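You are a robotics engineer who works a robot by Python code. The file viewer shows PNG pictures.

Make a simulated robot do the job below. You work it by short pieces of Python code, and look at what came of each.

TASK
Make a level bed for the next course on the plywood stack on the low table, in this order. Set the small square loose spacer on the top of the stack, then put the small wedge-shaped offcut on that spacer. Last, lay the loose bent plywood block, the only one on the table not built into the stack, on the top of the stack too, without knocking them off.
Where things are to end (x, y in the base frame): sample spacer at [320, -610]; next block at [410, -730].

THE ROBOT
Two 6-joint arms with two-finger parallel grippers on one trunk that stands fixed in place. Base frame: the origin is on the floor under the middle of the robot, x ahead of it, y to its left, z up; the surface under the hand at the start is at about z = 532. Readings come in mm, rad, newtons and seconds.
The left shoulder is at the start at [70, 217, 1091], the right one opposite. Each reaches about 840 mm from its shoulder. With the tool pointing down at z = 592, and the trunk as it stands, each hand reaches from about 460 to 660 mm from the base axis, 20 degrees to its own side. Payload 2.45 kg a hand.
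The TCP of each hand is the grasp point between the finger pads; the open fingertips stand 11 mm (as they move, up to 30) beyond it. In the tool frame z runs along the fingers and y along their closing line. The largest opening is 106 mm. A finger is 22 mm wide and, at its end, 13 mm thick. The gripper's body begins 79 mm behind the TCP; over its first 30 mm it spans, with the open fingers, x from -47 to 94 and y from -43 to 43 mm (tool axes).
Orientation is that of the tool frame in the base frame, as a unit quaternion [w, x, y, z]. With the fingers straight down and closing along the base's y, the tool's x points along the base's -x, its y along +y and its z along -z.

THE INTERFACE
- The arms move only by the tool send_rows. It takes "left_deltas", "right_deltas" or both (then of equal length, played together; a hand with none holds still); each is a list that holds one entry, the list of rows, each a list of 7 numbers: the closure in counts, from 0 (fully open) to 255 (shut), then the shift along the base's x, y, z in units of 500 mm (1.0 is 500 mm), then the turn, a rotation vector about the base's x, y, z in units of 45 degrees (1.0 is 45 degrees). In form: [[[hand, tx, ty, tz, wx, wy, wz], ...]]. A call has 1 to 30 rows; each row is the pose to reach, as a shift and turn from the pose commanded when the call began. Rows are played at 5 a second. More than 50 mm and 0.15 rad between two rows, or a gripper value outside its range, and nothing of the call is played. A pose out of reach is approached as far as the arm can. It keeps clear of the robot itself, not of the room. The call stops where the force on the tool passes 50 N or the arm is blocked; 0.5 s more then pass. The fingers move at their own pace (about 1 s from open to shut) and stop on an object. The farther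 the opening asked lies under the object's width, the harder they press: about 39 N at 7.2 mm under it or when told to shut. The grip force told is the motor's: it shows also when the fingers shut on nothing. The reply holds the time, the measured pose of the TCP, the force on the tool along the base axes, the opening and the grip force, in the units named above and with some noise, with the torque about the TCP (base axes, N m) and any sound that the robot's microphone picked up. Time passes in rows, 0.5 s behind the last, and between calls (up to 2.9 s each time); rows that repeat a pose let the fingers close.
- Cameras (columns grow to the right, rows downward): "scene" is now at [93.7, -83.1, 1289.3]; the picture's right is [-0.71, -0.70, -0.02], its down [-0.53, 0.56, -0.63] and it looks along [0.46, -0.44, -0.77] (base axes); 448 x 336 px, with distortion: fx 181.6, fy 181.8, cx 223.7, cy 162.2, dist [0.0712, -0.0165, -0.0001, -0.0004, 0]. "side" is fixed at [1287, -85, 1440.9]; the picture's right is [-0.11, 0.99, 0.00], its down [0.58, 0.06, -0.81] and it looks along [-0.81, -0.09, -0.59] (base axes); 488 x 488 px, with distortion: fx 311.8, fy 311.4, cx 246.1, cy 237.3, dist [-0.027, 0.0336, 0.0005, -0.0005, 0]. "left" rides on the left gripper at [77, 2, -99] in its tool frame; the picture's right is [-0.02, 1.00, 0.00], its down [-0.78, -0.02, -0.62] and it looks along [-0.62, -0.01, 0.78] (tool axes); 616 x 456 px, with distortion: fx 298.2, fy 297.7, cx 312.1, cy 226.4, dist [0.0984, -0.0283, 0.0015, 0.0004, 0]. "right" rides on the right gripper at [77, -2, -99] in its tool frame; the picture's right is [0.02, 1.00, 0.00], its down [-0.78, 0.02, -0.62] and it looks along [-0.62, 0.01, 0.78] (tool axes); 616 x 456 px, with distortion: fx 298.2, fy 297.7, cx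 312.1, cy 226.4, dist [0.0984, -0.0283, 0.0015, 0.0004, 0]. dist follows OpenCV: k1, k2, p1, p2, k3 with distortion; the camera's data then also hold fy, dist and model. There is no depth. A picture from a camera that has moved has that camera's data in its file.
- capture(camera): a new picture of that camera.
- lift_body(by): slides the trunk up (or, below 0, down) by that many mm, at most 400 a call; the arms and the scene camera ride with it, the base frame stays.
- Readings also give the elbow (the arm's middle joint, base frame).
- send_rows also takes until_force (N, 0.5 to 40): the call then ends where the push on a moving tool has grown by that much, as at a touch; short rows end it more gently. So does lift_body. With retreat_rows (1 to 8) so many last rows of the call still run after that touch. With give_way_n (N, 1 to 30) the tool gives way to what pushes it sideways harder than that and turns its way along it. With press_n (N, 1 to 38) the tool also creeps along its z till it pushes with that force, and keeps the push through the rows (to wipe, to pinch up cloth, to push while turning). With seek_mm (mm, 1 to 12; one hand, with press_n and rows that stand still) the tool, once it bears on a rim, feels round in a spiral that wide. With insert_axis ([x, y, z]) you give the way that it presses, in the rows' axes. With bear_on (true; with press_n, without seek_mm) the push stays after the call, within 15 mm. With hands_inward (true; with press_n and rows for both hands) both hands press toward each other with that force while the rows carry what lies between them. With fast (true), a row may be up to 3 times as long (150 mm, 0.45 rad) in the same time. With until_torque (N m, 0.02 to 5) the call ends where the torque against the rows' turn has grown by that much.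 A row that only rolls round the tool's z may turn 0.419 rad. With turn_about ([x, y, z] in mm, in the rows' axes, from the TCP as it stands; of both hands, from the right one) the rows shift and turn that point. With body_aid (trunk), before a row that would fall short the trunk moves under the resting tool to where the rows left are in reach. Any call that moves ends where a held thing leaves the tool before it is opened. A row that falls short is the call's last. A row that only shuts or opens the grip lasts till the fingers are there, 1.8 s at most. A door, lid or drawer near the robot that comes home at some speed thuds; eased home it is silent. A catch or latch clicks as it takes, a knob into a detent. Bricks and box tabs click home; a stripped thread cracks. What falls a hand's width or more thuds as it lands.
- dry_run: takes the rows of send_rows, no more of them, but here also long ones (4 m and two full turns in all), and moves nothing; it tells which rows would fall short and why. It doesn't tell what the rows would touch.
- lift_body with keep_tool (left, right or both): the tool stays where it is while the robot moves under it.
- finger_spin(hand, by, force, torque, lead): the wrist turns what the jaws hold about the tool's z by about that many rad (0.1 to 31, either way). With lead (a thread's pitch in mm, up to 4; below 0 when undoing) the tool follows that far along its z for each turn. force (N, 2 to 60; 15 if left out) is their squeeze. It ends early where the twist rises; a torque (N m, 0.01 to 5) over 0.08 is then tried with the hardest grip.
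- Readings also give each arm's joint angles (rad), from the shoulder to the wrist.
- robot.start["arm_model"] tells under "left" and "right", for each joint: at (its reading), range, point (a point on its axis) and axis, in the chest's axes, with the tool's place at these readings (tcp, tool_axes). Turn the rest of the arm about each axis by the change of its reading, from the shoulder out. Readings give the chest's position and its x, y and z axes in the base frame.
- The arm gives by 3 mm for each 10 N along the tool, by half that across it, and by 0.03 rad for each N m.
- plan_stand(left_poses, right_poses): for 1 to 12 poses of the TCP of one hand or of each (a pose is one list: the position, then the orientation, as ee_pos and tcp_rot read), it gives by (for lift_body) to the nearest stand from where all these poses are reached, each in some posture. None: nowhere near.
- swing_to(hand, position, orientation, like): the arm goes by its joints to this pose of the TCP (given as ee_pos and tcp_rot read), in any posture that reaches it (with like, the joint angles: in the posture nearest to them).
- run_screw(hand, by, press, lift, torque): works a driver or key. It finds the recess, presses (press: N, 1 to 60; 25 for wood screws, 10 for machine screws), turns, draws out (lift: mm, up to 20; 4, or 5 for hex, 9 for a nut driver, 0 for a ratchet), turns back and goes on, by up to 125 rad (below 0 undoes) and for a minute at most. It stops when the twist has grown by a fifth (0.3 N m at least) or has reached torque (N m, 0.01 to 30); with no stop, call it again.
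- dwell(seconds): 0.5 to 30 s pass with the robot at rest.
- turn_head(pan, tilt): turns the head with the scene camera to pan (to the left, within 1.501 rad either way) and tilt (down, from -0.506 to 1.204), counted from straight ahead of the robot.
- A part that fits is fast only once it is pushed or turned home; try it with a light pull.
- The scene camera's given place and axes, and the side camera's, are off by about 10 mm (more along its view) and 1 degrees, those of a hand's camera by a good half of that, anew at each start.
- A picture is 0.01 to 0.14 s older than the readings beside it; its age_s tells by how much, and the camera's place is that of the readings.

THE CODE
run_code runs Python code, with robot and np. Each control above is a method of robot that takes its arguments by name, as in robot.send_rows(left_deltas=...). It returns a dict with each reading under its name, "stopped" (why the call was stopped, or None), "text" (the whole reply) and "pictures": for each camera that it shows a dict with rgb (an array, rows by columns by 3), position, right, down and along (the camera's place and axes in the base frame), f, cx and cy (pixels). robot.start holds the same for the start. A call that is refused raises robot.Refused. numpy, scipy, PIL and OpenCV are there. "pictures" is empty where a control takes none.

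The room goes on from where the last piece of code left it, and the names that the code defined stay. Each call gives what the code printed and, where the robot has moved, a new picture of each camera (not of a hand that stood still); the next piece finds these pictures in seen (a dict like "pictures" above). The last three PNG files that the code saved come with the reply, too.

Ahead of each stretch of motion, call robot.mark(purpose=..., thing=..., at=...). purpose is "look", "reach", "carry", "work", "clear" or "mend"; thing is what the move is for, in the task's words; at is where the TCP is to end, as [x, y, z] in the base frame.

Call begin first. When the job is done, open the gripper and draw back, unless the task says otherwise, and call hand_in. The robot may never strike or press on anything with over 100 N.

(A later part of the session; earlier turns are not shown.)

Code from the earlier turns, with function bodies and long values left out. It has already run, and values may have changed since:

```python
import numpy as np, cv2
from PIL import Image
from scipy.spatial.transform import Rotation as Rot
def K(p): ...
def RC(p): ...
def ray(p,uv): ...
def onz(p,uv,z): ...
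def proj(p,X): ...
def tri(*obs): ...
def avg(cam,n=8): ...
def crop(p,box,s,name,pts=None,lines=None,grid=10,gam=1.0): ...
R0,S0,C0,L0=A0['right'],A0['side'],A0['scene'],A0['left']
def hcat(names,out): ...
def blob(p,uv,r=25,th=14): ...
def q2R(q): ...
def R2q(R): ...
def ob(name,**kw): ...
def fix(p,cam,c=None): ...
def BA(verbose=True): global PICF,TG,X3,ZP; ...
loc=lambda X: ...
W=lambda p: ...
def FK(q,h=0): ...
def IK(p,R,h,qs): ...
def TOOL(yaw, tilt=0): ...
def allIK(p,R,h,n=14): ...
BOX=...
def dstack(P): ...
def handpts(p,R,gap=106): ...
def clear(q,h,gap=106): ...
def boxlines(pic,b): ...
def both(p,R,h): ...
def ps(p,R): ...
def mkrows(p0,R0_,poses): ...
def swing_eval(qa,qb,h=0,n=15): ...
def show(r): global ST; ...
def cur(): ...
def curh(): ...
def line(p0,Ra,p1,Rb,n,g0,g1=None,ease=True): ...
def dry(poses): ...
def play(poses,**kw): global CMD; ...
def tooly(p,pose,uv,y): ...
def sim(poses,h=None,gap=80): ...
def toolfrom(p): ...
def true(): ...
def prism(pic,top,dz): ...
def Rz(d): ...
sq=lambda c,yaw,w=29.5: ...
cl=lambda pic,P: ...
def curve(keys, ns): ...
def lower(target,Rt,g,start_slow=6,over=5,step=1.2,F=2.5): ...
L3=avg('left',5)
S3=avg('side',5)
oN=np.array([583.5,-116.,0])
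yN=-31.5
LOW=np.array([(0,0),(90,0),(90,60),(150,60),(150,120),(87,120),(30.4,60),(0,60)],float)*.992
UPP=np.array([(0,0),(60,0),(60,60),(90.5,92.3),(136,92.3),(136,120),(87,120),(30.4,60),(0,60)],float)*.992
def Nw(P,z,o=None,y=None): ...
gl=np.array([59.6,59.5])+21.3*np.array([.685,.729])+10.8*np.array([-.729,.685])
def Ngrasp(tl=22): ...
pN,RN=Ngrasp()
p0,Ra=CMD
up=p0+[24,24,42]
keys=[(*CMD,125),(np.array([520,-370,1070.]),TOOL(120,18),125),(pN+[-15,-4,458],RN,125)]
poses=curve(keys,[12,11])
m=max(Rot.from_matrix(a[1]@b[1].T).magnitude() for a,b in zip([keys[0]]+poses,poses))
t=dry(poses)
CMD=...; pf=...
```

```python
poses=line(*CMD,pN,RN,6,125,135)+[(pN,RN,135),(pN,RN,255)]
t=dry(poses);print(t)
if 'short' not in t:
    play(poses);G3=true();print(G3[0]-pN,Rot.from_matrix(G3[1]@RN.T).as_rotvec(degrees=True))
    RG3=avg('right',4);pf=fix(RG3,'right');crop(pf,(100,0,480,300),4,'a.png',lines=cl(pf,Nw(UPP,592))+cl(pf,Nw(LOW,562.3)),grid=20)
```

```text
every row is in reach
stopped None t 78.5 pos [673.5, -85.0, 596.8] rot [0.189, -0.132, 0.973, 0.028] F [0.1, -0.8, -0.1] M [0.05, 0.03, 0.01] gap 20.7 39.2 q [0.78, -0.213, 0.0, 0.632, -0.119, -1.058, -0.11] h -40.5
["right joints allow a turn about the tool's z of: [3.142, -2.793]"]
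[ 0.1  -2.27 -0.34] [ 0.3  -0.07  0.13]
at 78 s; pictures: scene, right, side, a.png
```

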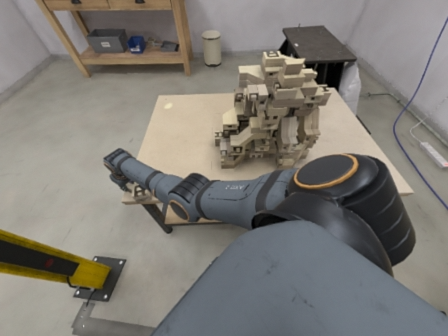

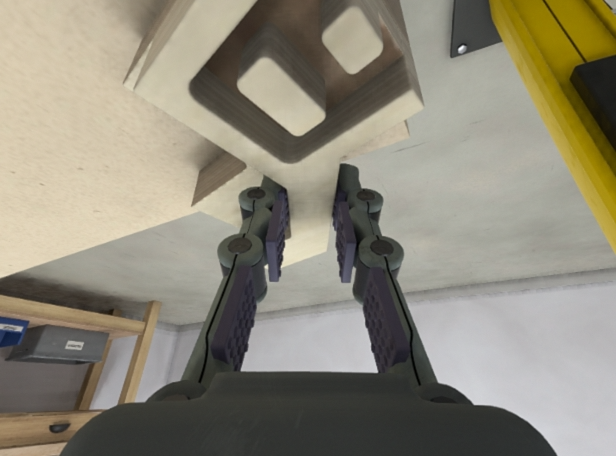

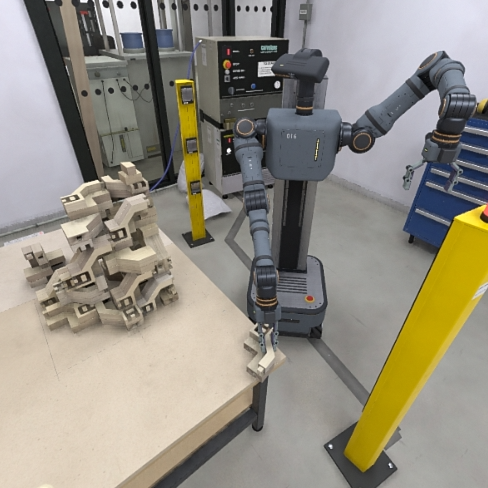

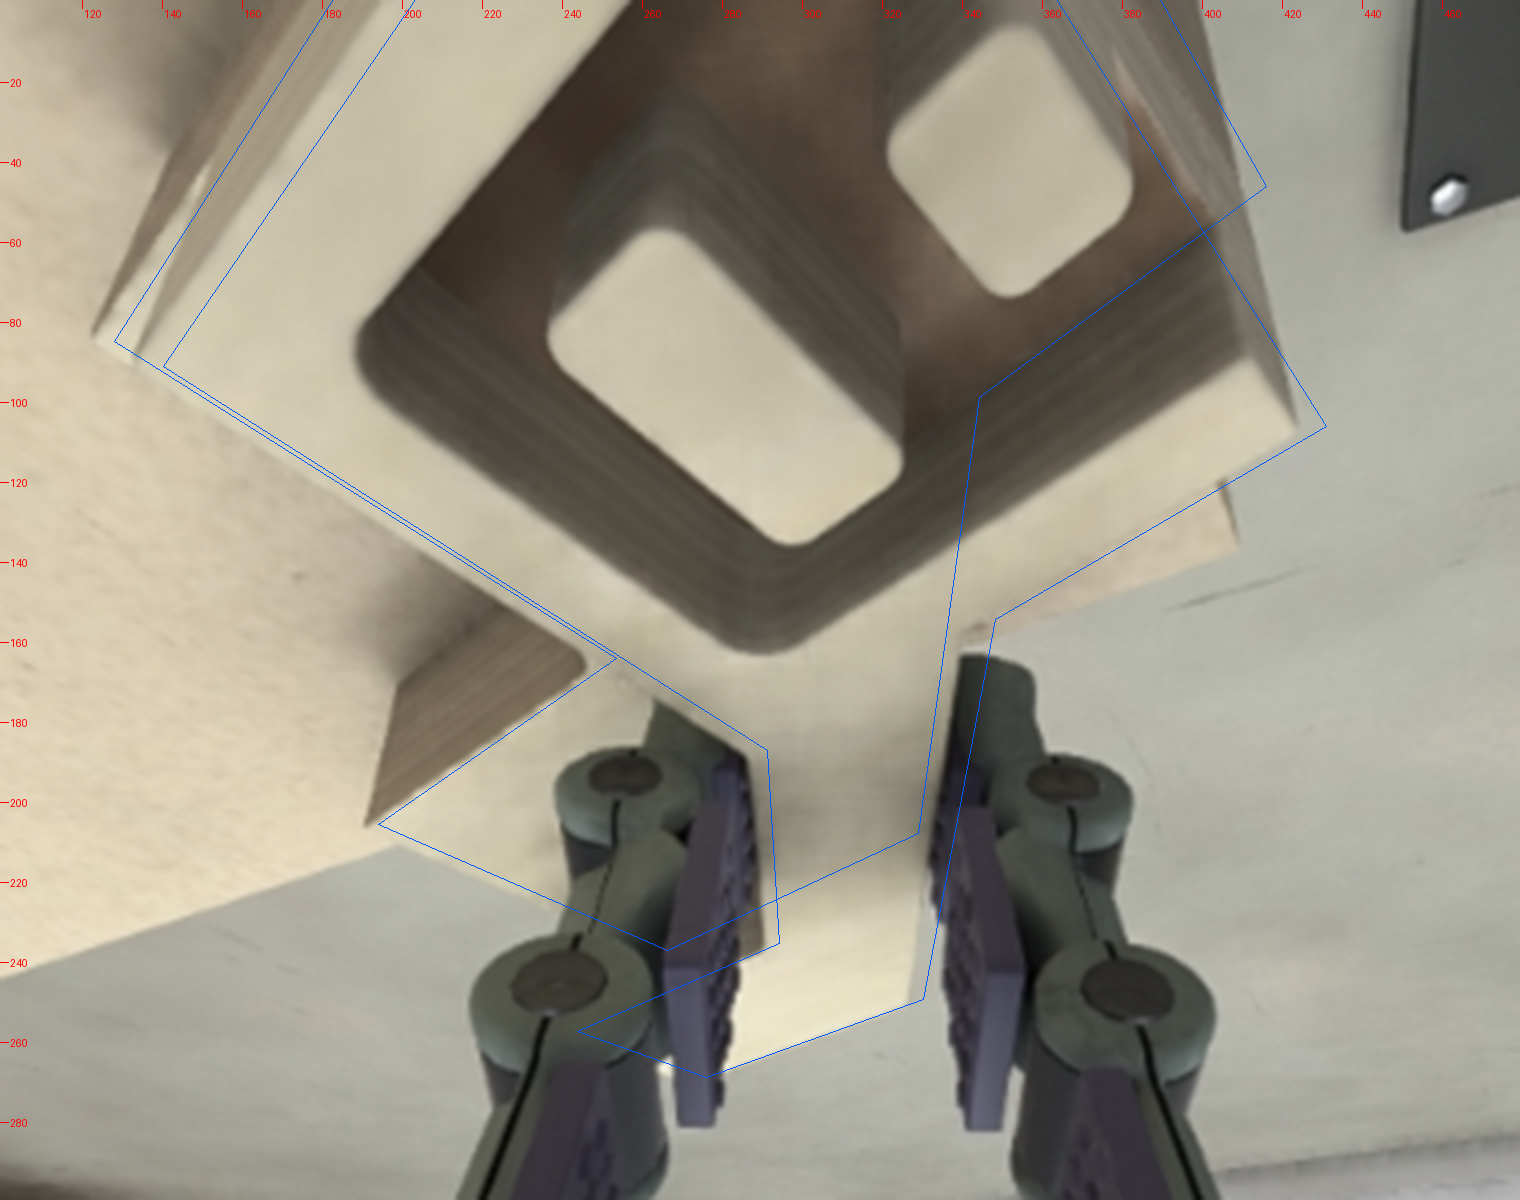

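```python
oN2=oN+[.5,-2,0]
toT=lambda P:(P-G3[0])@G3[1]
def dens(P,n=8): return np.vstack([a+(b-a)*np.linspace(0,1,n,endpoint=False)[:,None] for a,b in zip(P,np.roll(P,-1,0))])
NB=toT(Nw(dens(LOW),532.5,oN2));NU=toT(Nw(UPP,592,oN2));NL=toT(Nw(LOW,562.3,oN2))
offN=toT(Nw([71,59.5],532.5,oN2))[0];RNp=Rz(-45-yN)@G3[1];pNp=np.array([410,-730,951.5])-RNp@offN;print(pNp)
robot.mark(purpose='carry',thing='loose bent plywood block',at=[float(round(x)) for x in pNp])
show(robot.lift_body(by=400));CMD=true()
R11=avg('right',4);pf=fix(R11,'right');crop(pf,(100,0,480,300),3,'a.png',lines=cl(pf,CMD[0]+NU@CMD[1].T)+cl(pf,CMD[0]+NL@CMD[1].T),grid=20)
if len(BOX)==10: BOX.append((-234,-168,627,690,950,1013))
keys=[(*CMD,255),(np.array([600,-330,1040.]),Rz(-5)@G3[1],255),(np.array([505,-600,1055.]),RNp,255),(np.array([462,-690,1050.]),RNp,255),(pNp+[0,0,26],RNp,255)]
poses=curve(keys,[9,9,4,4]);sim(poses,gap=22)
print([round(dstack(p+NB@R.T).min()) for p,R,g in poses])
print([round(np.linalg.norm((p+NB@R.T)[:,:2]-[323,-608],axis=1).min()) for p,R,g in poses]);print(dry(poses))
```

```text
[ 414.81 -710.88 1017.56]
stopped None t 84.0 pos [672.2, -84.9, 994.6] rot [0.19, -0.132, 0.972, 0.028] F [-0.1, -0.3, -2.9] M [0.04, 0.0, -0.01] gap 20.7 39.6 q [0.81, -0.22, 0.0, 0.578, -0.124, -1.03, -0.098] h 358.7
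sim [(0, 380), (0, 357), (0, 335), (0, 313), (0, 292), (0, 271), (0, 252), (0, 233), (0, 216), (0, 200), (0, 187), (0, 170), (0, 145), (0, 122), (0, 103), (0, 90), (0, 87), (0, 82), (0, 82), (0, 78), (0, 77), (0, 76), (0, 74), (0, 73), (0, 74), (0, 74)] [ 0.09  1.13  0.    0.88  1.41 -1.08 -0.75]
[369, 348, 328, 308, 289, 270, 244, 219, 194, 169, 144, 119, 97, 78, 67, 66, 54, 39, 37, 36, 35, 33, 31, 30, 28, 26]
[528, 502, 475, 448, 422, 394, 367, 340, 312, 284, 255, 225, 196, 168, 142, 118, 98, 85, 80, 85, 93, 95, 93, 90, 86, 81]
every row is in reach
at 84 s; pictures: scene, right, left, side, a.png
```

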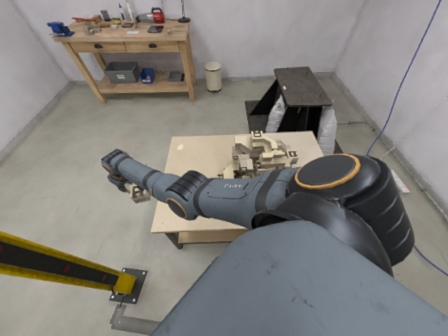

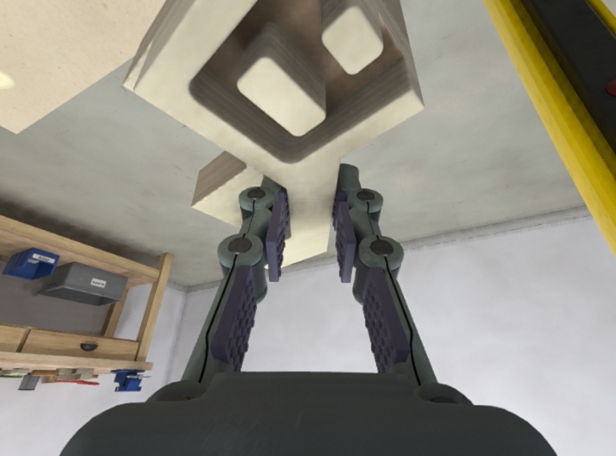

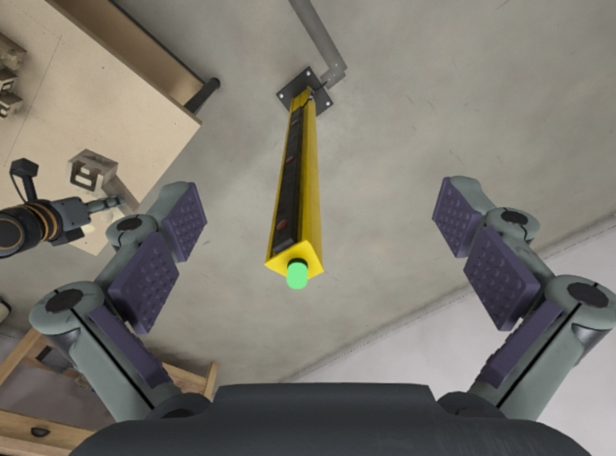

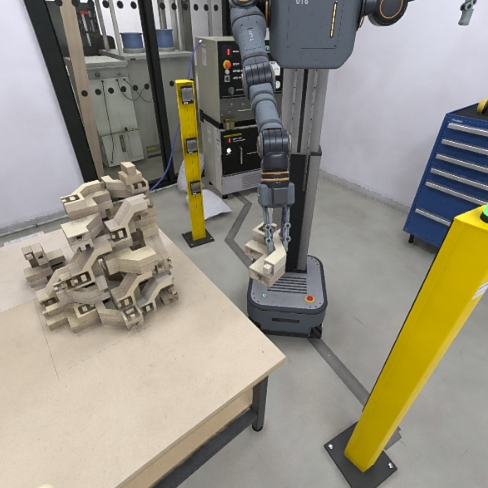

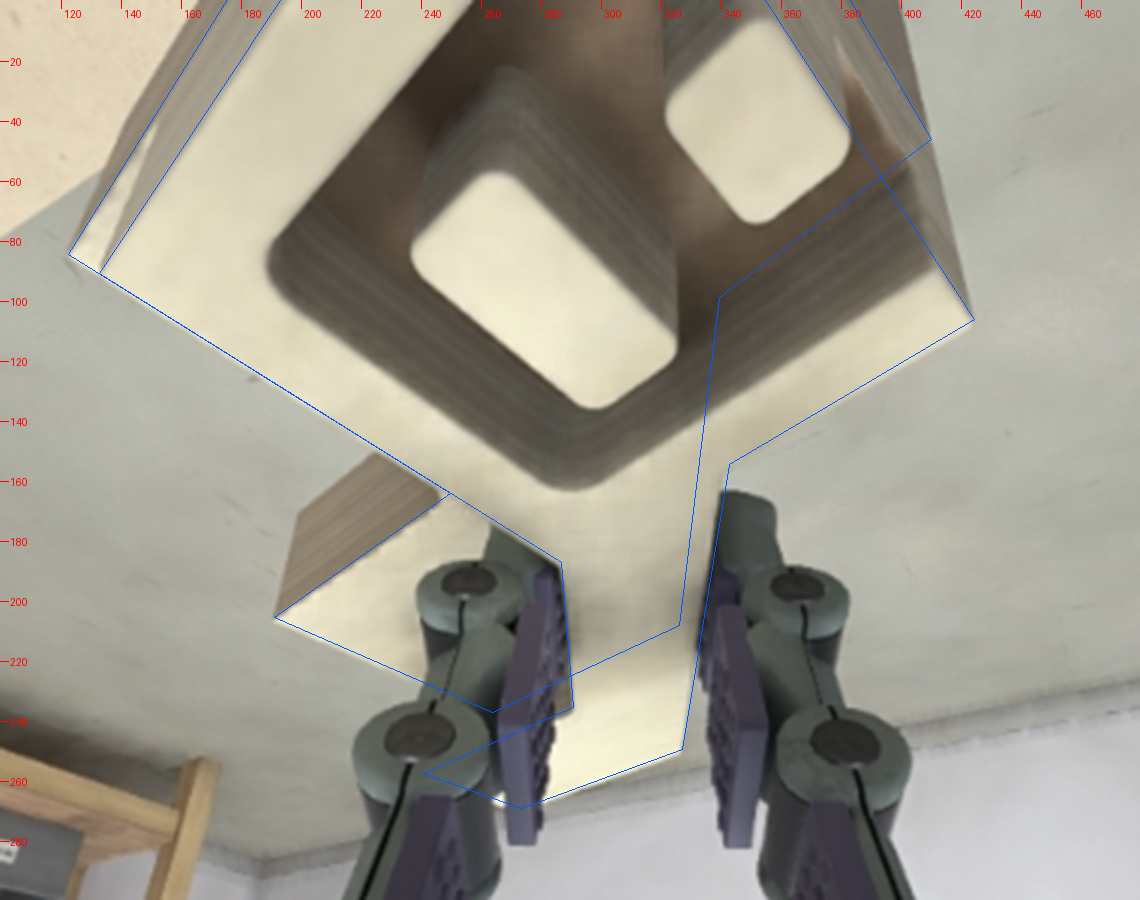

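```python
keys=[(*CMD,255),(np.array([605,-335,1040.]),Rz(-6)@G3[1],255),(np.array([516,-600,1055.]),RNp,255),(np.array([466,-694,1050.]),RNp,255),(pNp+[0,0,26],RNp,255)]
poses=curve(keys,[8,8,4,4]);sim(poses,gap=22);t=dry(poses);print(t)
if 'short' not in t:
    play(poses);T=true();print(T[0]-CMD[0],Rot.from_matrix(T[1]@RNp.T).as_rotvec(degrees=True))
    Rf=PICF['R0']
    Btop=np.array([onz(Rf,uv,951.4) for uv in[(95,64.7),(120.5,85),(103,113.5),(119.5,149),(163.5,179.5),(142,203.5),(99,177.7),(109.5,163),(76,96.7)]])
    crop(Rf,(20,0,300,230),4,'b.png',lines=cl(Rf,(pNp+NB@RNp.T)),pts=proj(Rf,[[410,-730,951]]))
    S5=avg('side',5);pf=fix(S5,'side');crop(pf,(45,120,165,230),10,'a.png',lines=cl(pf,Btop)+cl(pf,T[0]+NB@T[1].T))
```

```text
sim [(0, 376), (0, 351), (0, 326), (0, 301), (0, 278), (0, 256), (0, 236), (0, 217), (0, 199), (0, 184), (0, 163), (0, 137), (0, 114), (0, 98), (0, 91), (0, 85), (0, 83), (0, 79), (0, 79), (0, 77), (0, 75), (0, 73), (0, 74), (0, 74)] [ 0.09  1.13  0.    0.88  1.41 -1.08 -0.75]
every row is in reach
stopped None t 89.3 pos [415.4, -711.0, 1043.8] rot [0.186, -0.018, 0.982, 0.008] F [0.5, 0.2, -4.1] M [0.08, -0.03, -0.02] gap 20.7 38.8 q [0.096, 1.129, 0.0, 0.881, 1.403, -1.087, -0.745] h 358.0
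["right joints allow a turn about the tool's z of: [3.84, -2.094]"]
[ 1.92  0.42 -0.31] [0.21 0.49 0.08]
at 89 s; pictures: scene, right, side, b.png, a.png
```

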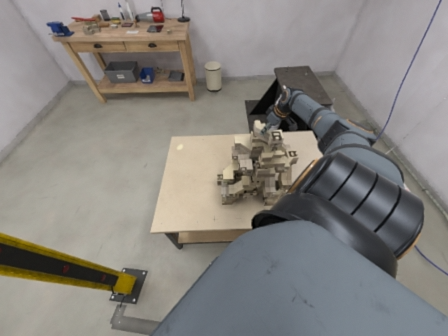

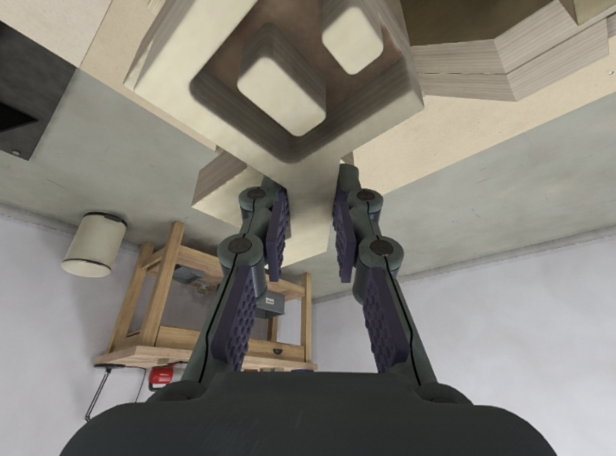

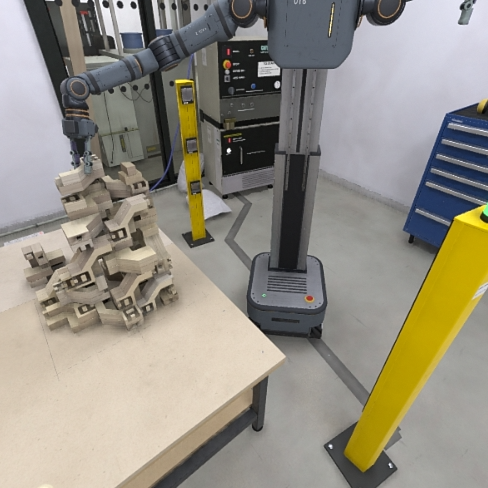

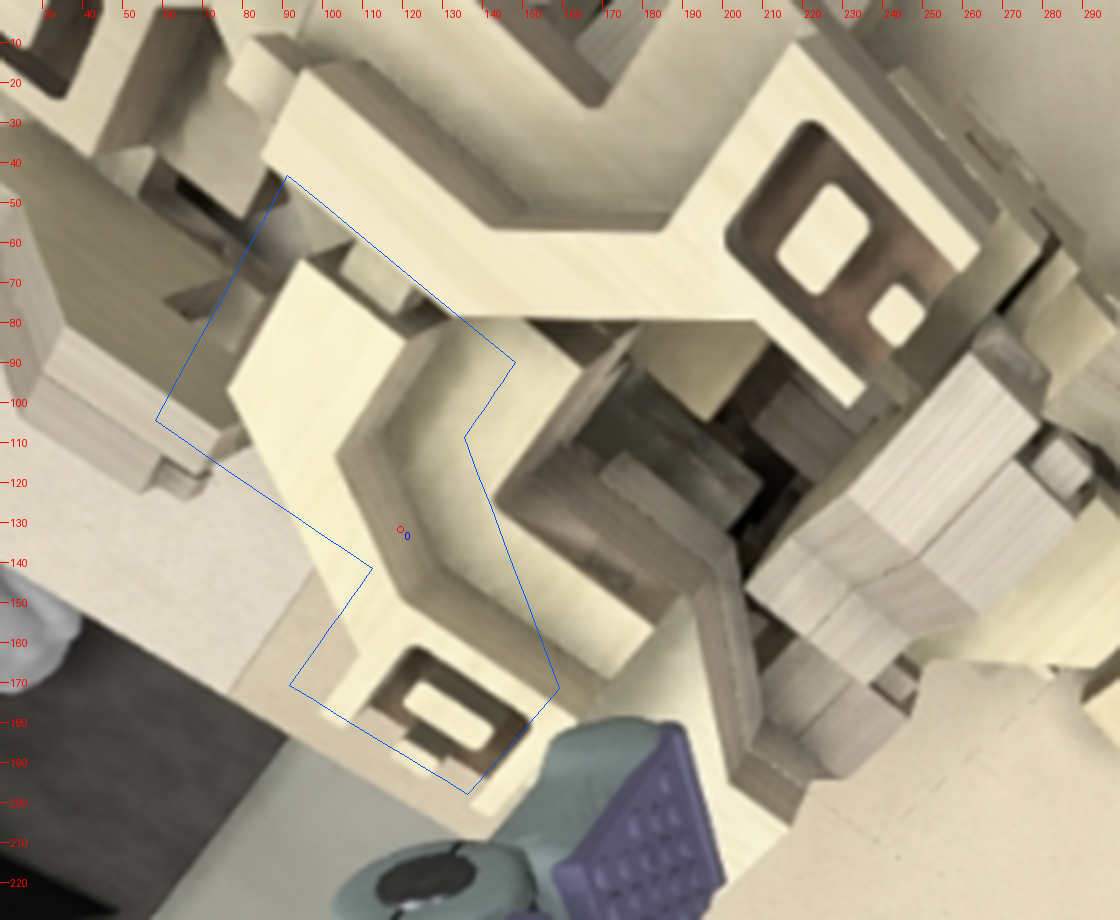

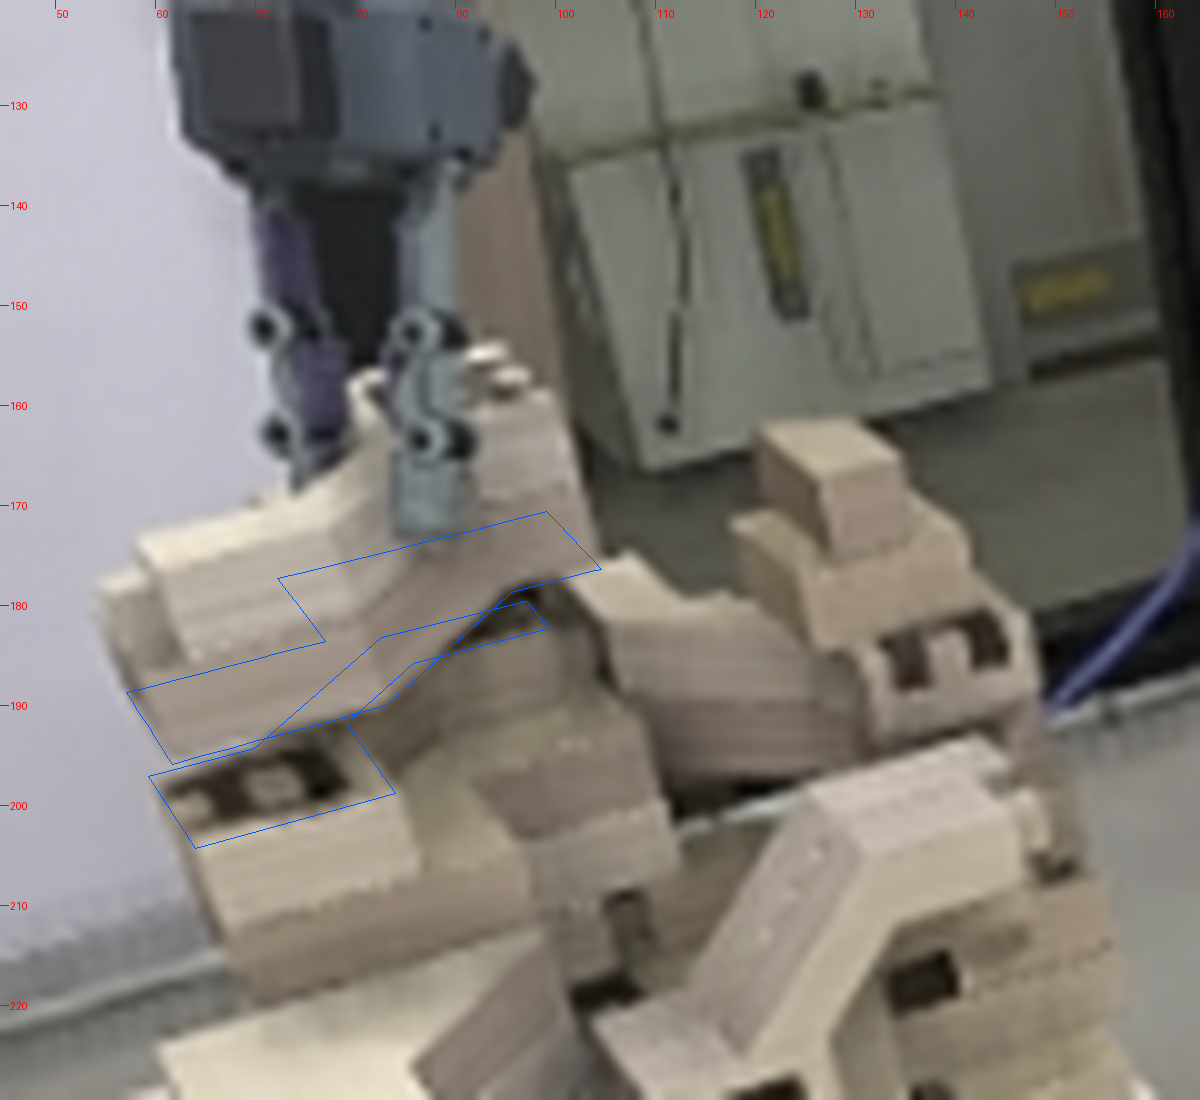

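```python
Rlev=Rot.from_rotvec([-.2,-.45,0],degrees=True).as_matrix()@RNp
r=lower(pNp+[-1,-1,0],Rlev,255,F=3.5,over=6)
S6=avg('side',5);crop(S6,(45,120,165,230),9,'a.png')
```

```text
stopped stopped in row 13 (right hand): the force on the tool changed by as much as was asked; the commanded pose now lies on the row's line, as far along as the tool got t 92.4 pos [413.9, -711.4, 1016.1] rot [0.192, -0.018, 0.981, 0.004] F [0.7, -0.3, -3.4] M [0.1, -0.05, 0.01] gap 20.7 38.4 q [0.15, 1.063, 0.0, 0.798, 1.356, -1.058, -0.817] h 357.9
["right joints allow a turn about the tool's z of: [3.84, -1.92]", "stopped in row 13 (right hand): the force on the tool changed by as much as was asked; the commanded pose now lies on the row's line, as far along as the tool got"]
at [ 414.45 -710.57 1017.79] [0.64 1.31 0.22] [0.12 0.38 0.08]
at 92 s; pictures: scene, right, left, side, a.png
```

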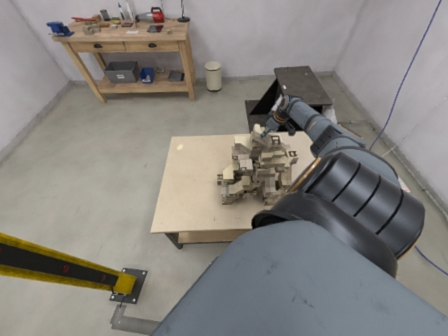

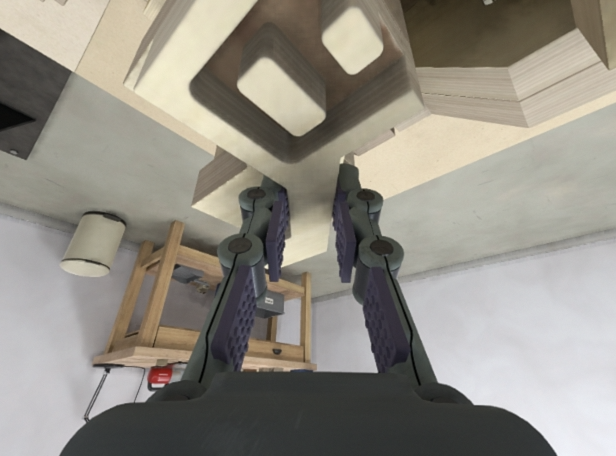

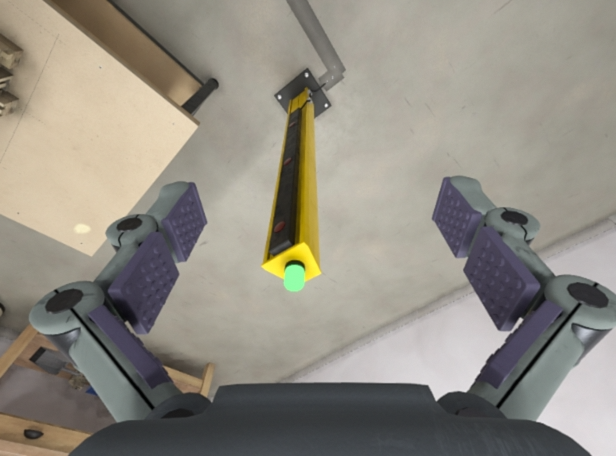

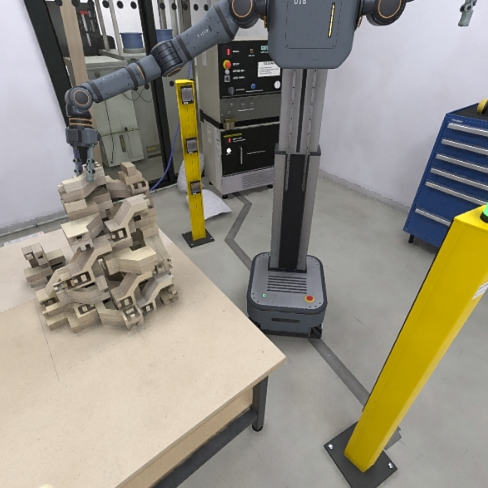

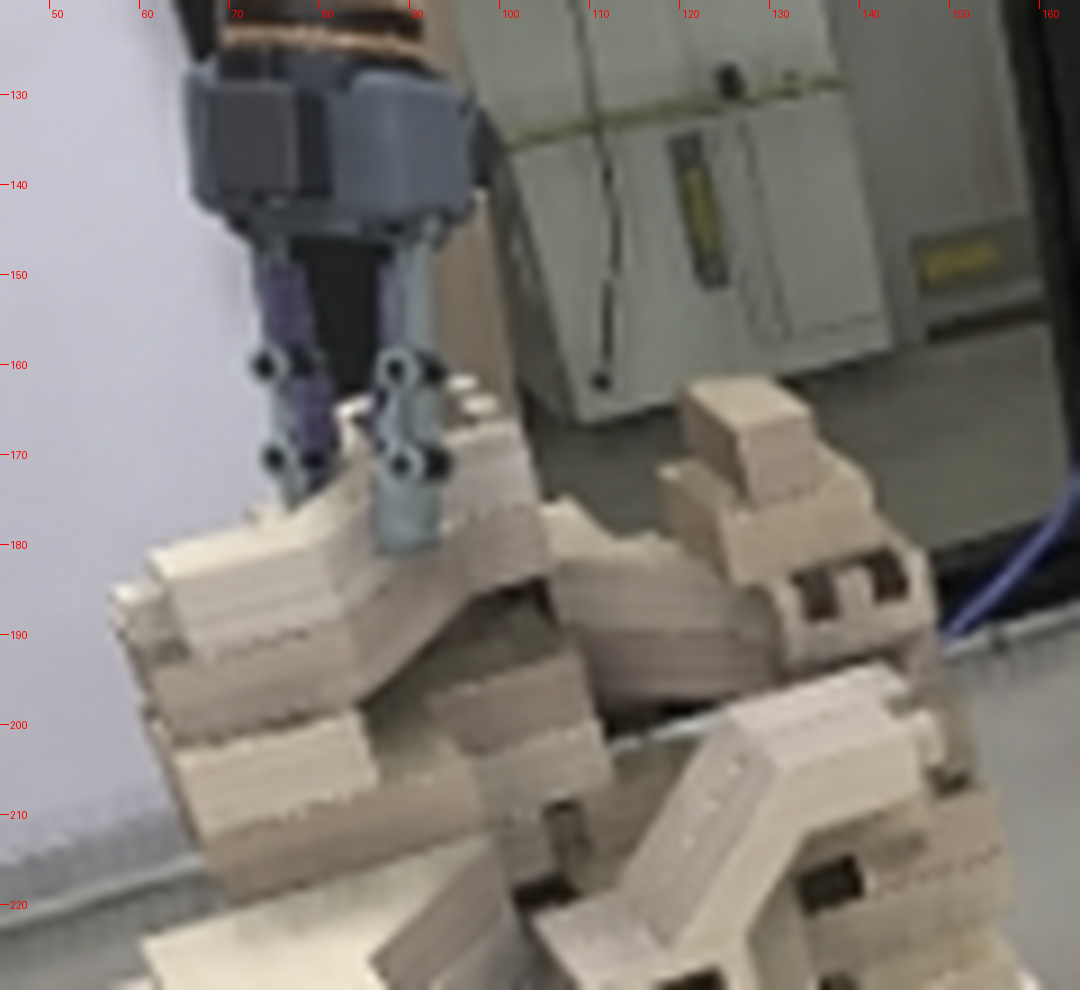

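```python
CMD=true();p0,Ra=CMD;G4=CMD
end=p0+[30,30,135]
keys=[(p0-[0,0,1.5],Ra,135),(p0+[-2,0,48],Ra,135),(end,TOOL(182,14),60)]
poses=[(p0-[0,0,1.5],Ra,255),(p0-[0,0,1.5],Ra,135)]+curve(keys,[5,4])
sim(poses,gap=50);t=dry(poses);print(t)
if 'short' not in t:
    robot.mark(purpose='clear',thing='loose bent plywood block',at=[float(round(x)) for x in end])
    play(poses)
    S7=avg('side',6);pf=fix(S7,'side');crop(pf,(45,120,165,230),10,'a.png',lines=cl(pf,pNp+NU@RNp.T),pts=proj(pf,sq([320,-610,981],46.5)))
    d=np.abs(S7['rgb'].astype(float)-S0['rgb']).mean(2);Image.fromarray(np.clip(d*4,0,255).astype(np.uint8)).resize((976,976)).save('b.png')
```

```text
sim [(0, 47), (0, 47), (0, 52), (0, 60), (0, 70), (0, 76), (0, 80), (0, 89), (0, 102), (0, 120), (0, 144)] [ 0.31  1.18  0.    1.08  1.19 -1.46 -0.5 ]
every row is in reach
stopped None t 96.2 pos [443.3, -681.3, 1151.5] rot [0.124, -0.017, 0.992, -0.001] F [-0.2, 0.6, -0.4] M [0.0, 0.01, -0.01] gap 81.8 0.0 q [0.253, 1.213, 0.0, 1.103, 1.227, -1.419, -0.478] h 358.1
["right joints allow a turn about the tool's z of: [3.491, -2.443]"]
at 96 s; pictures: scene, right, side, a.png, b.png
```

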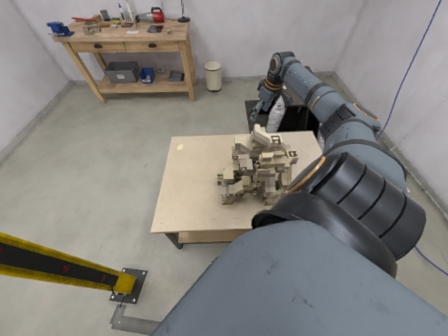

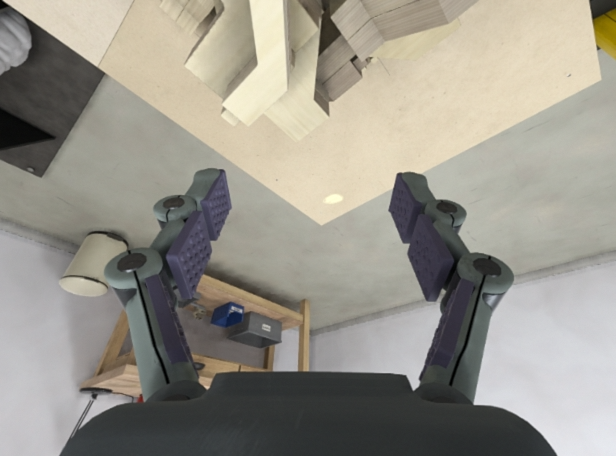

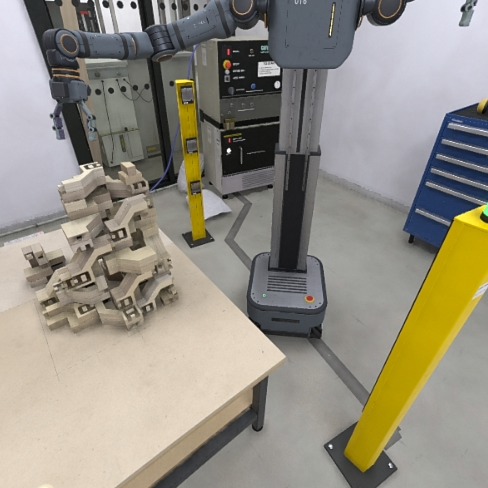

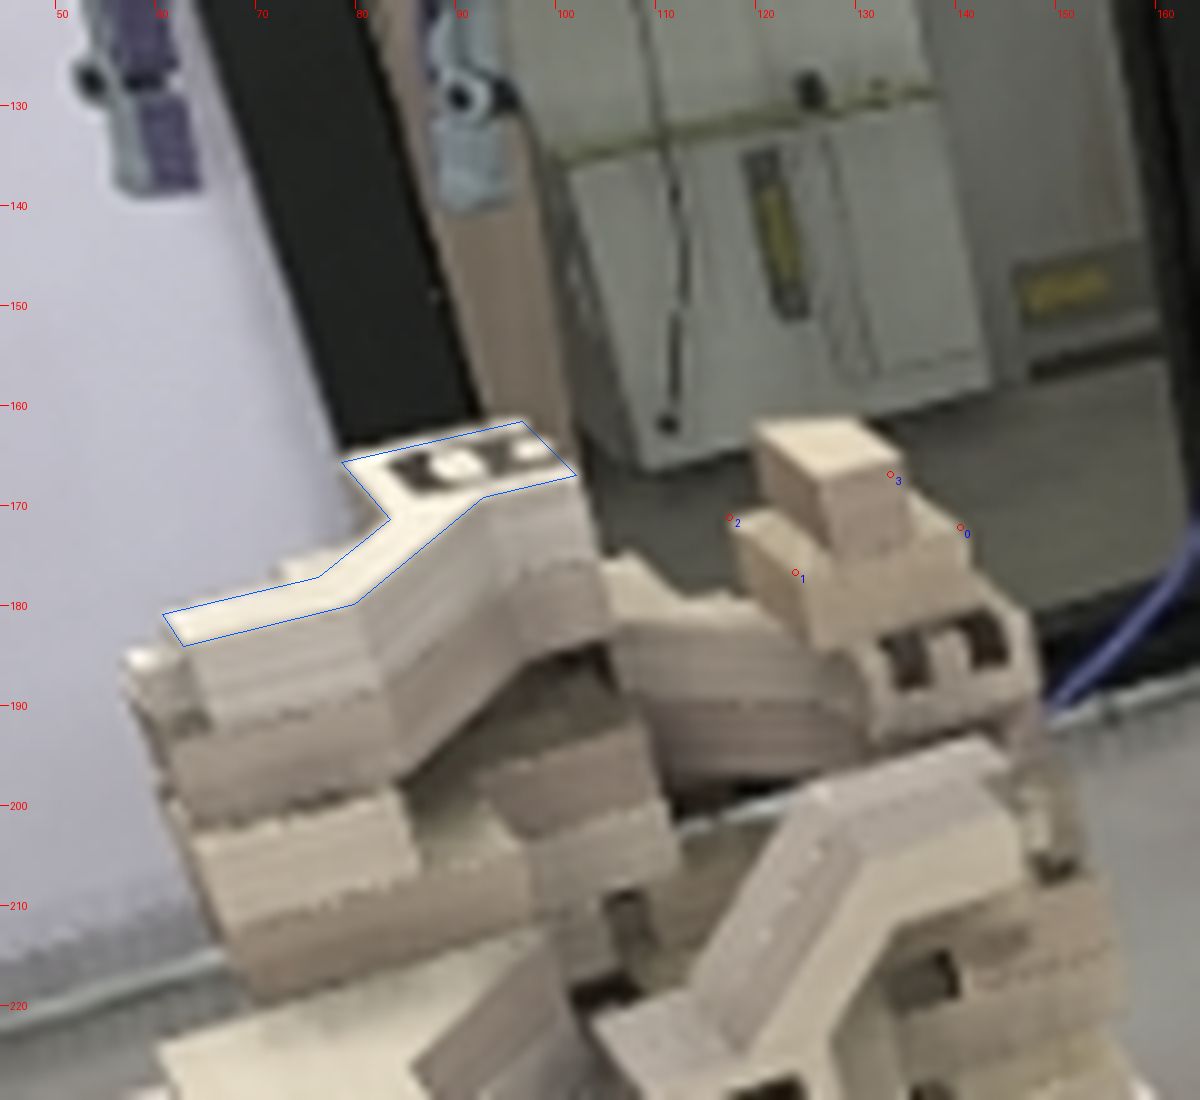

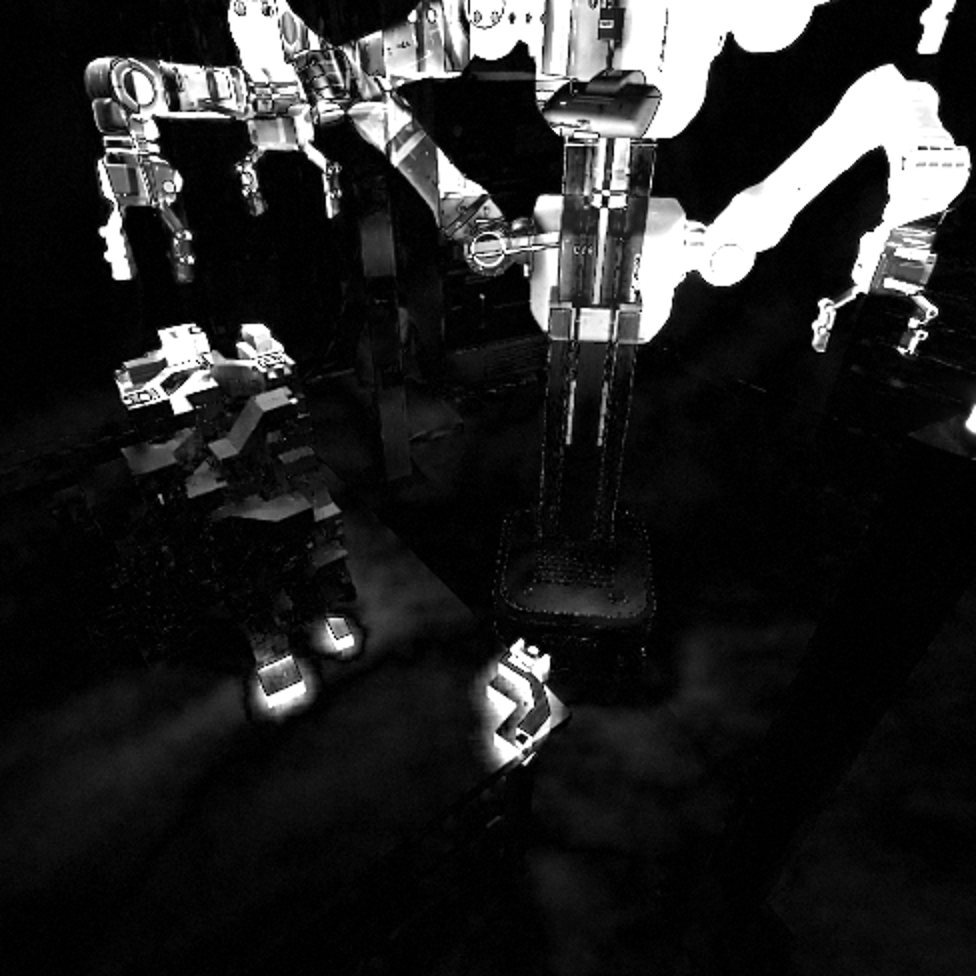

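Request:
hand_in()

```text
Handed in.
```

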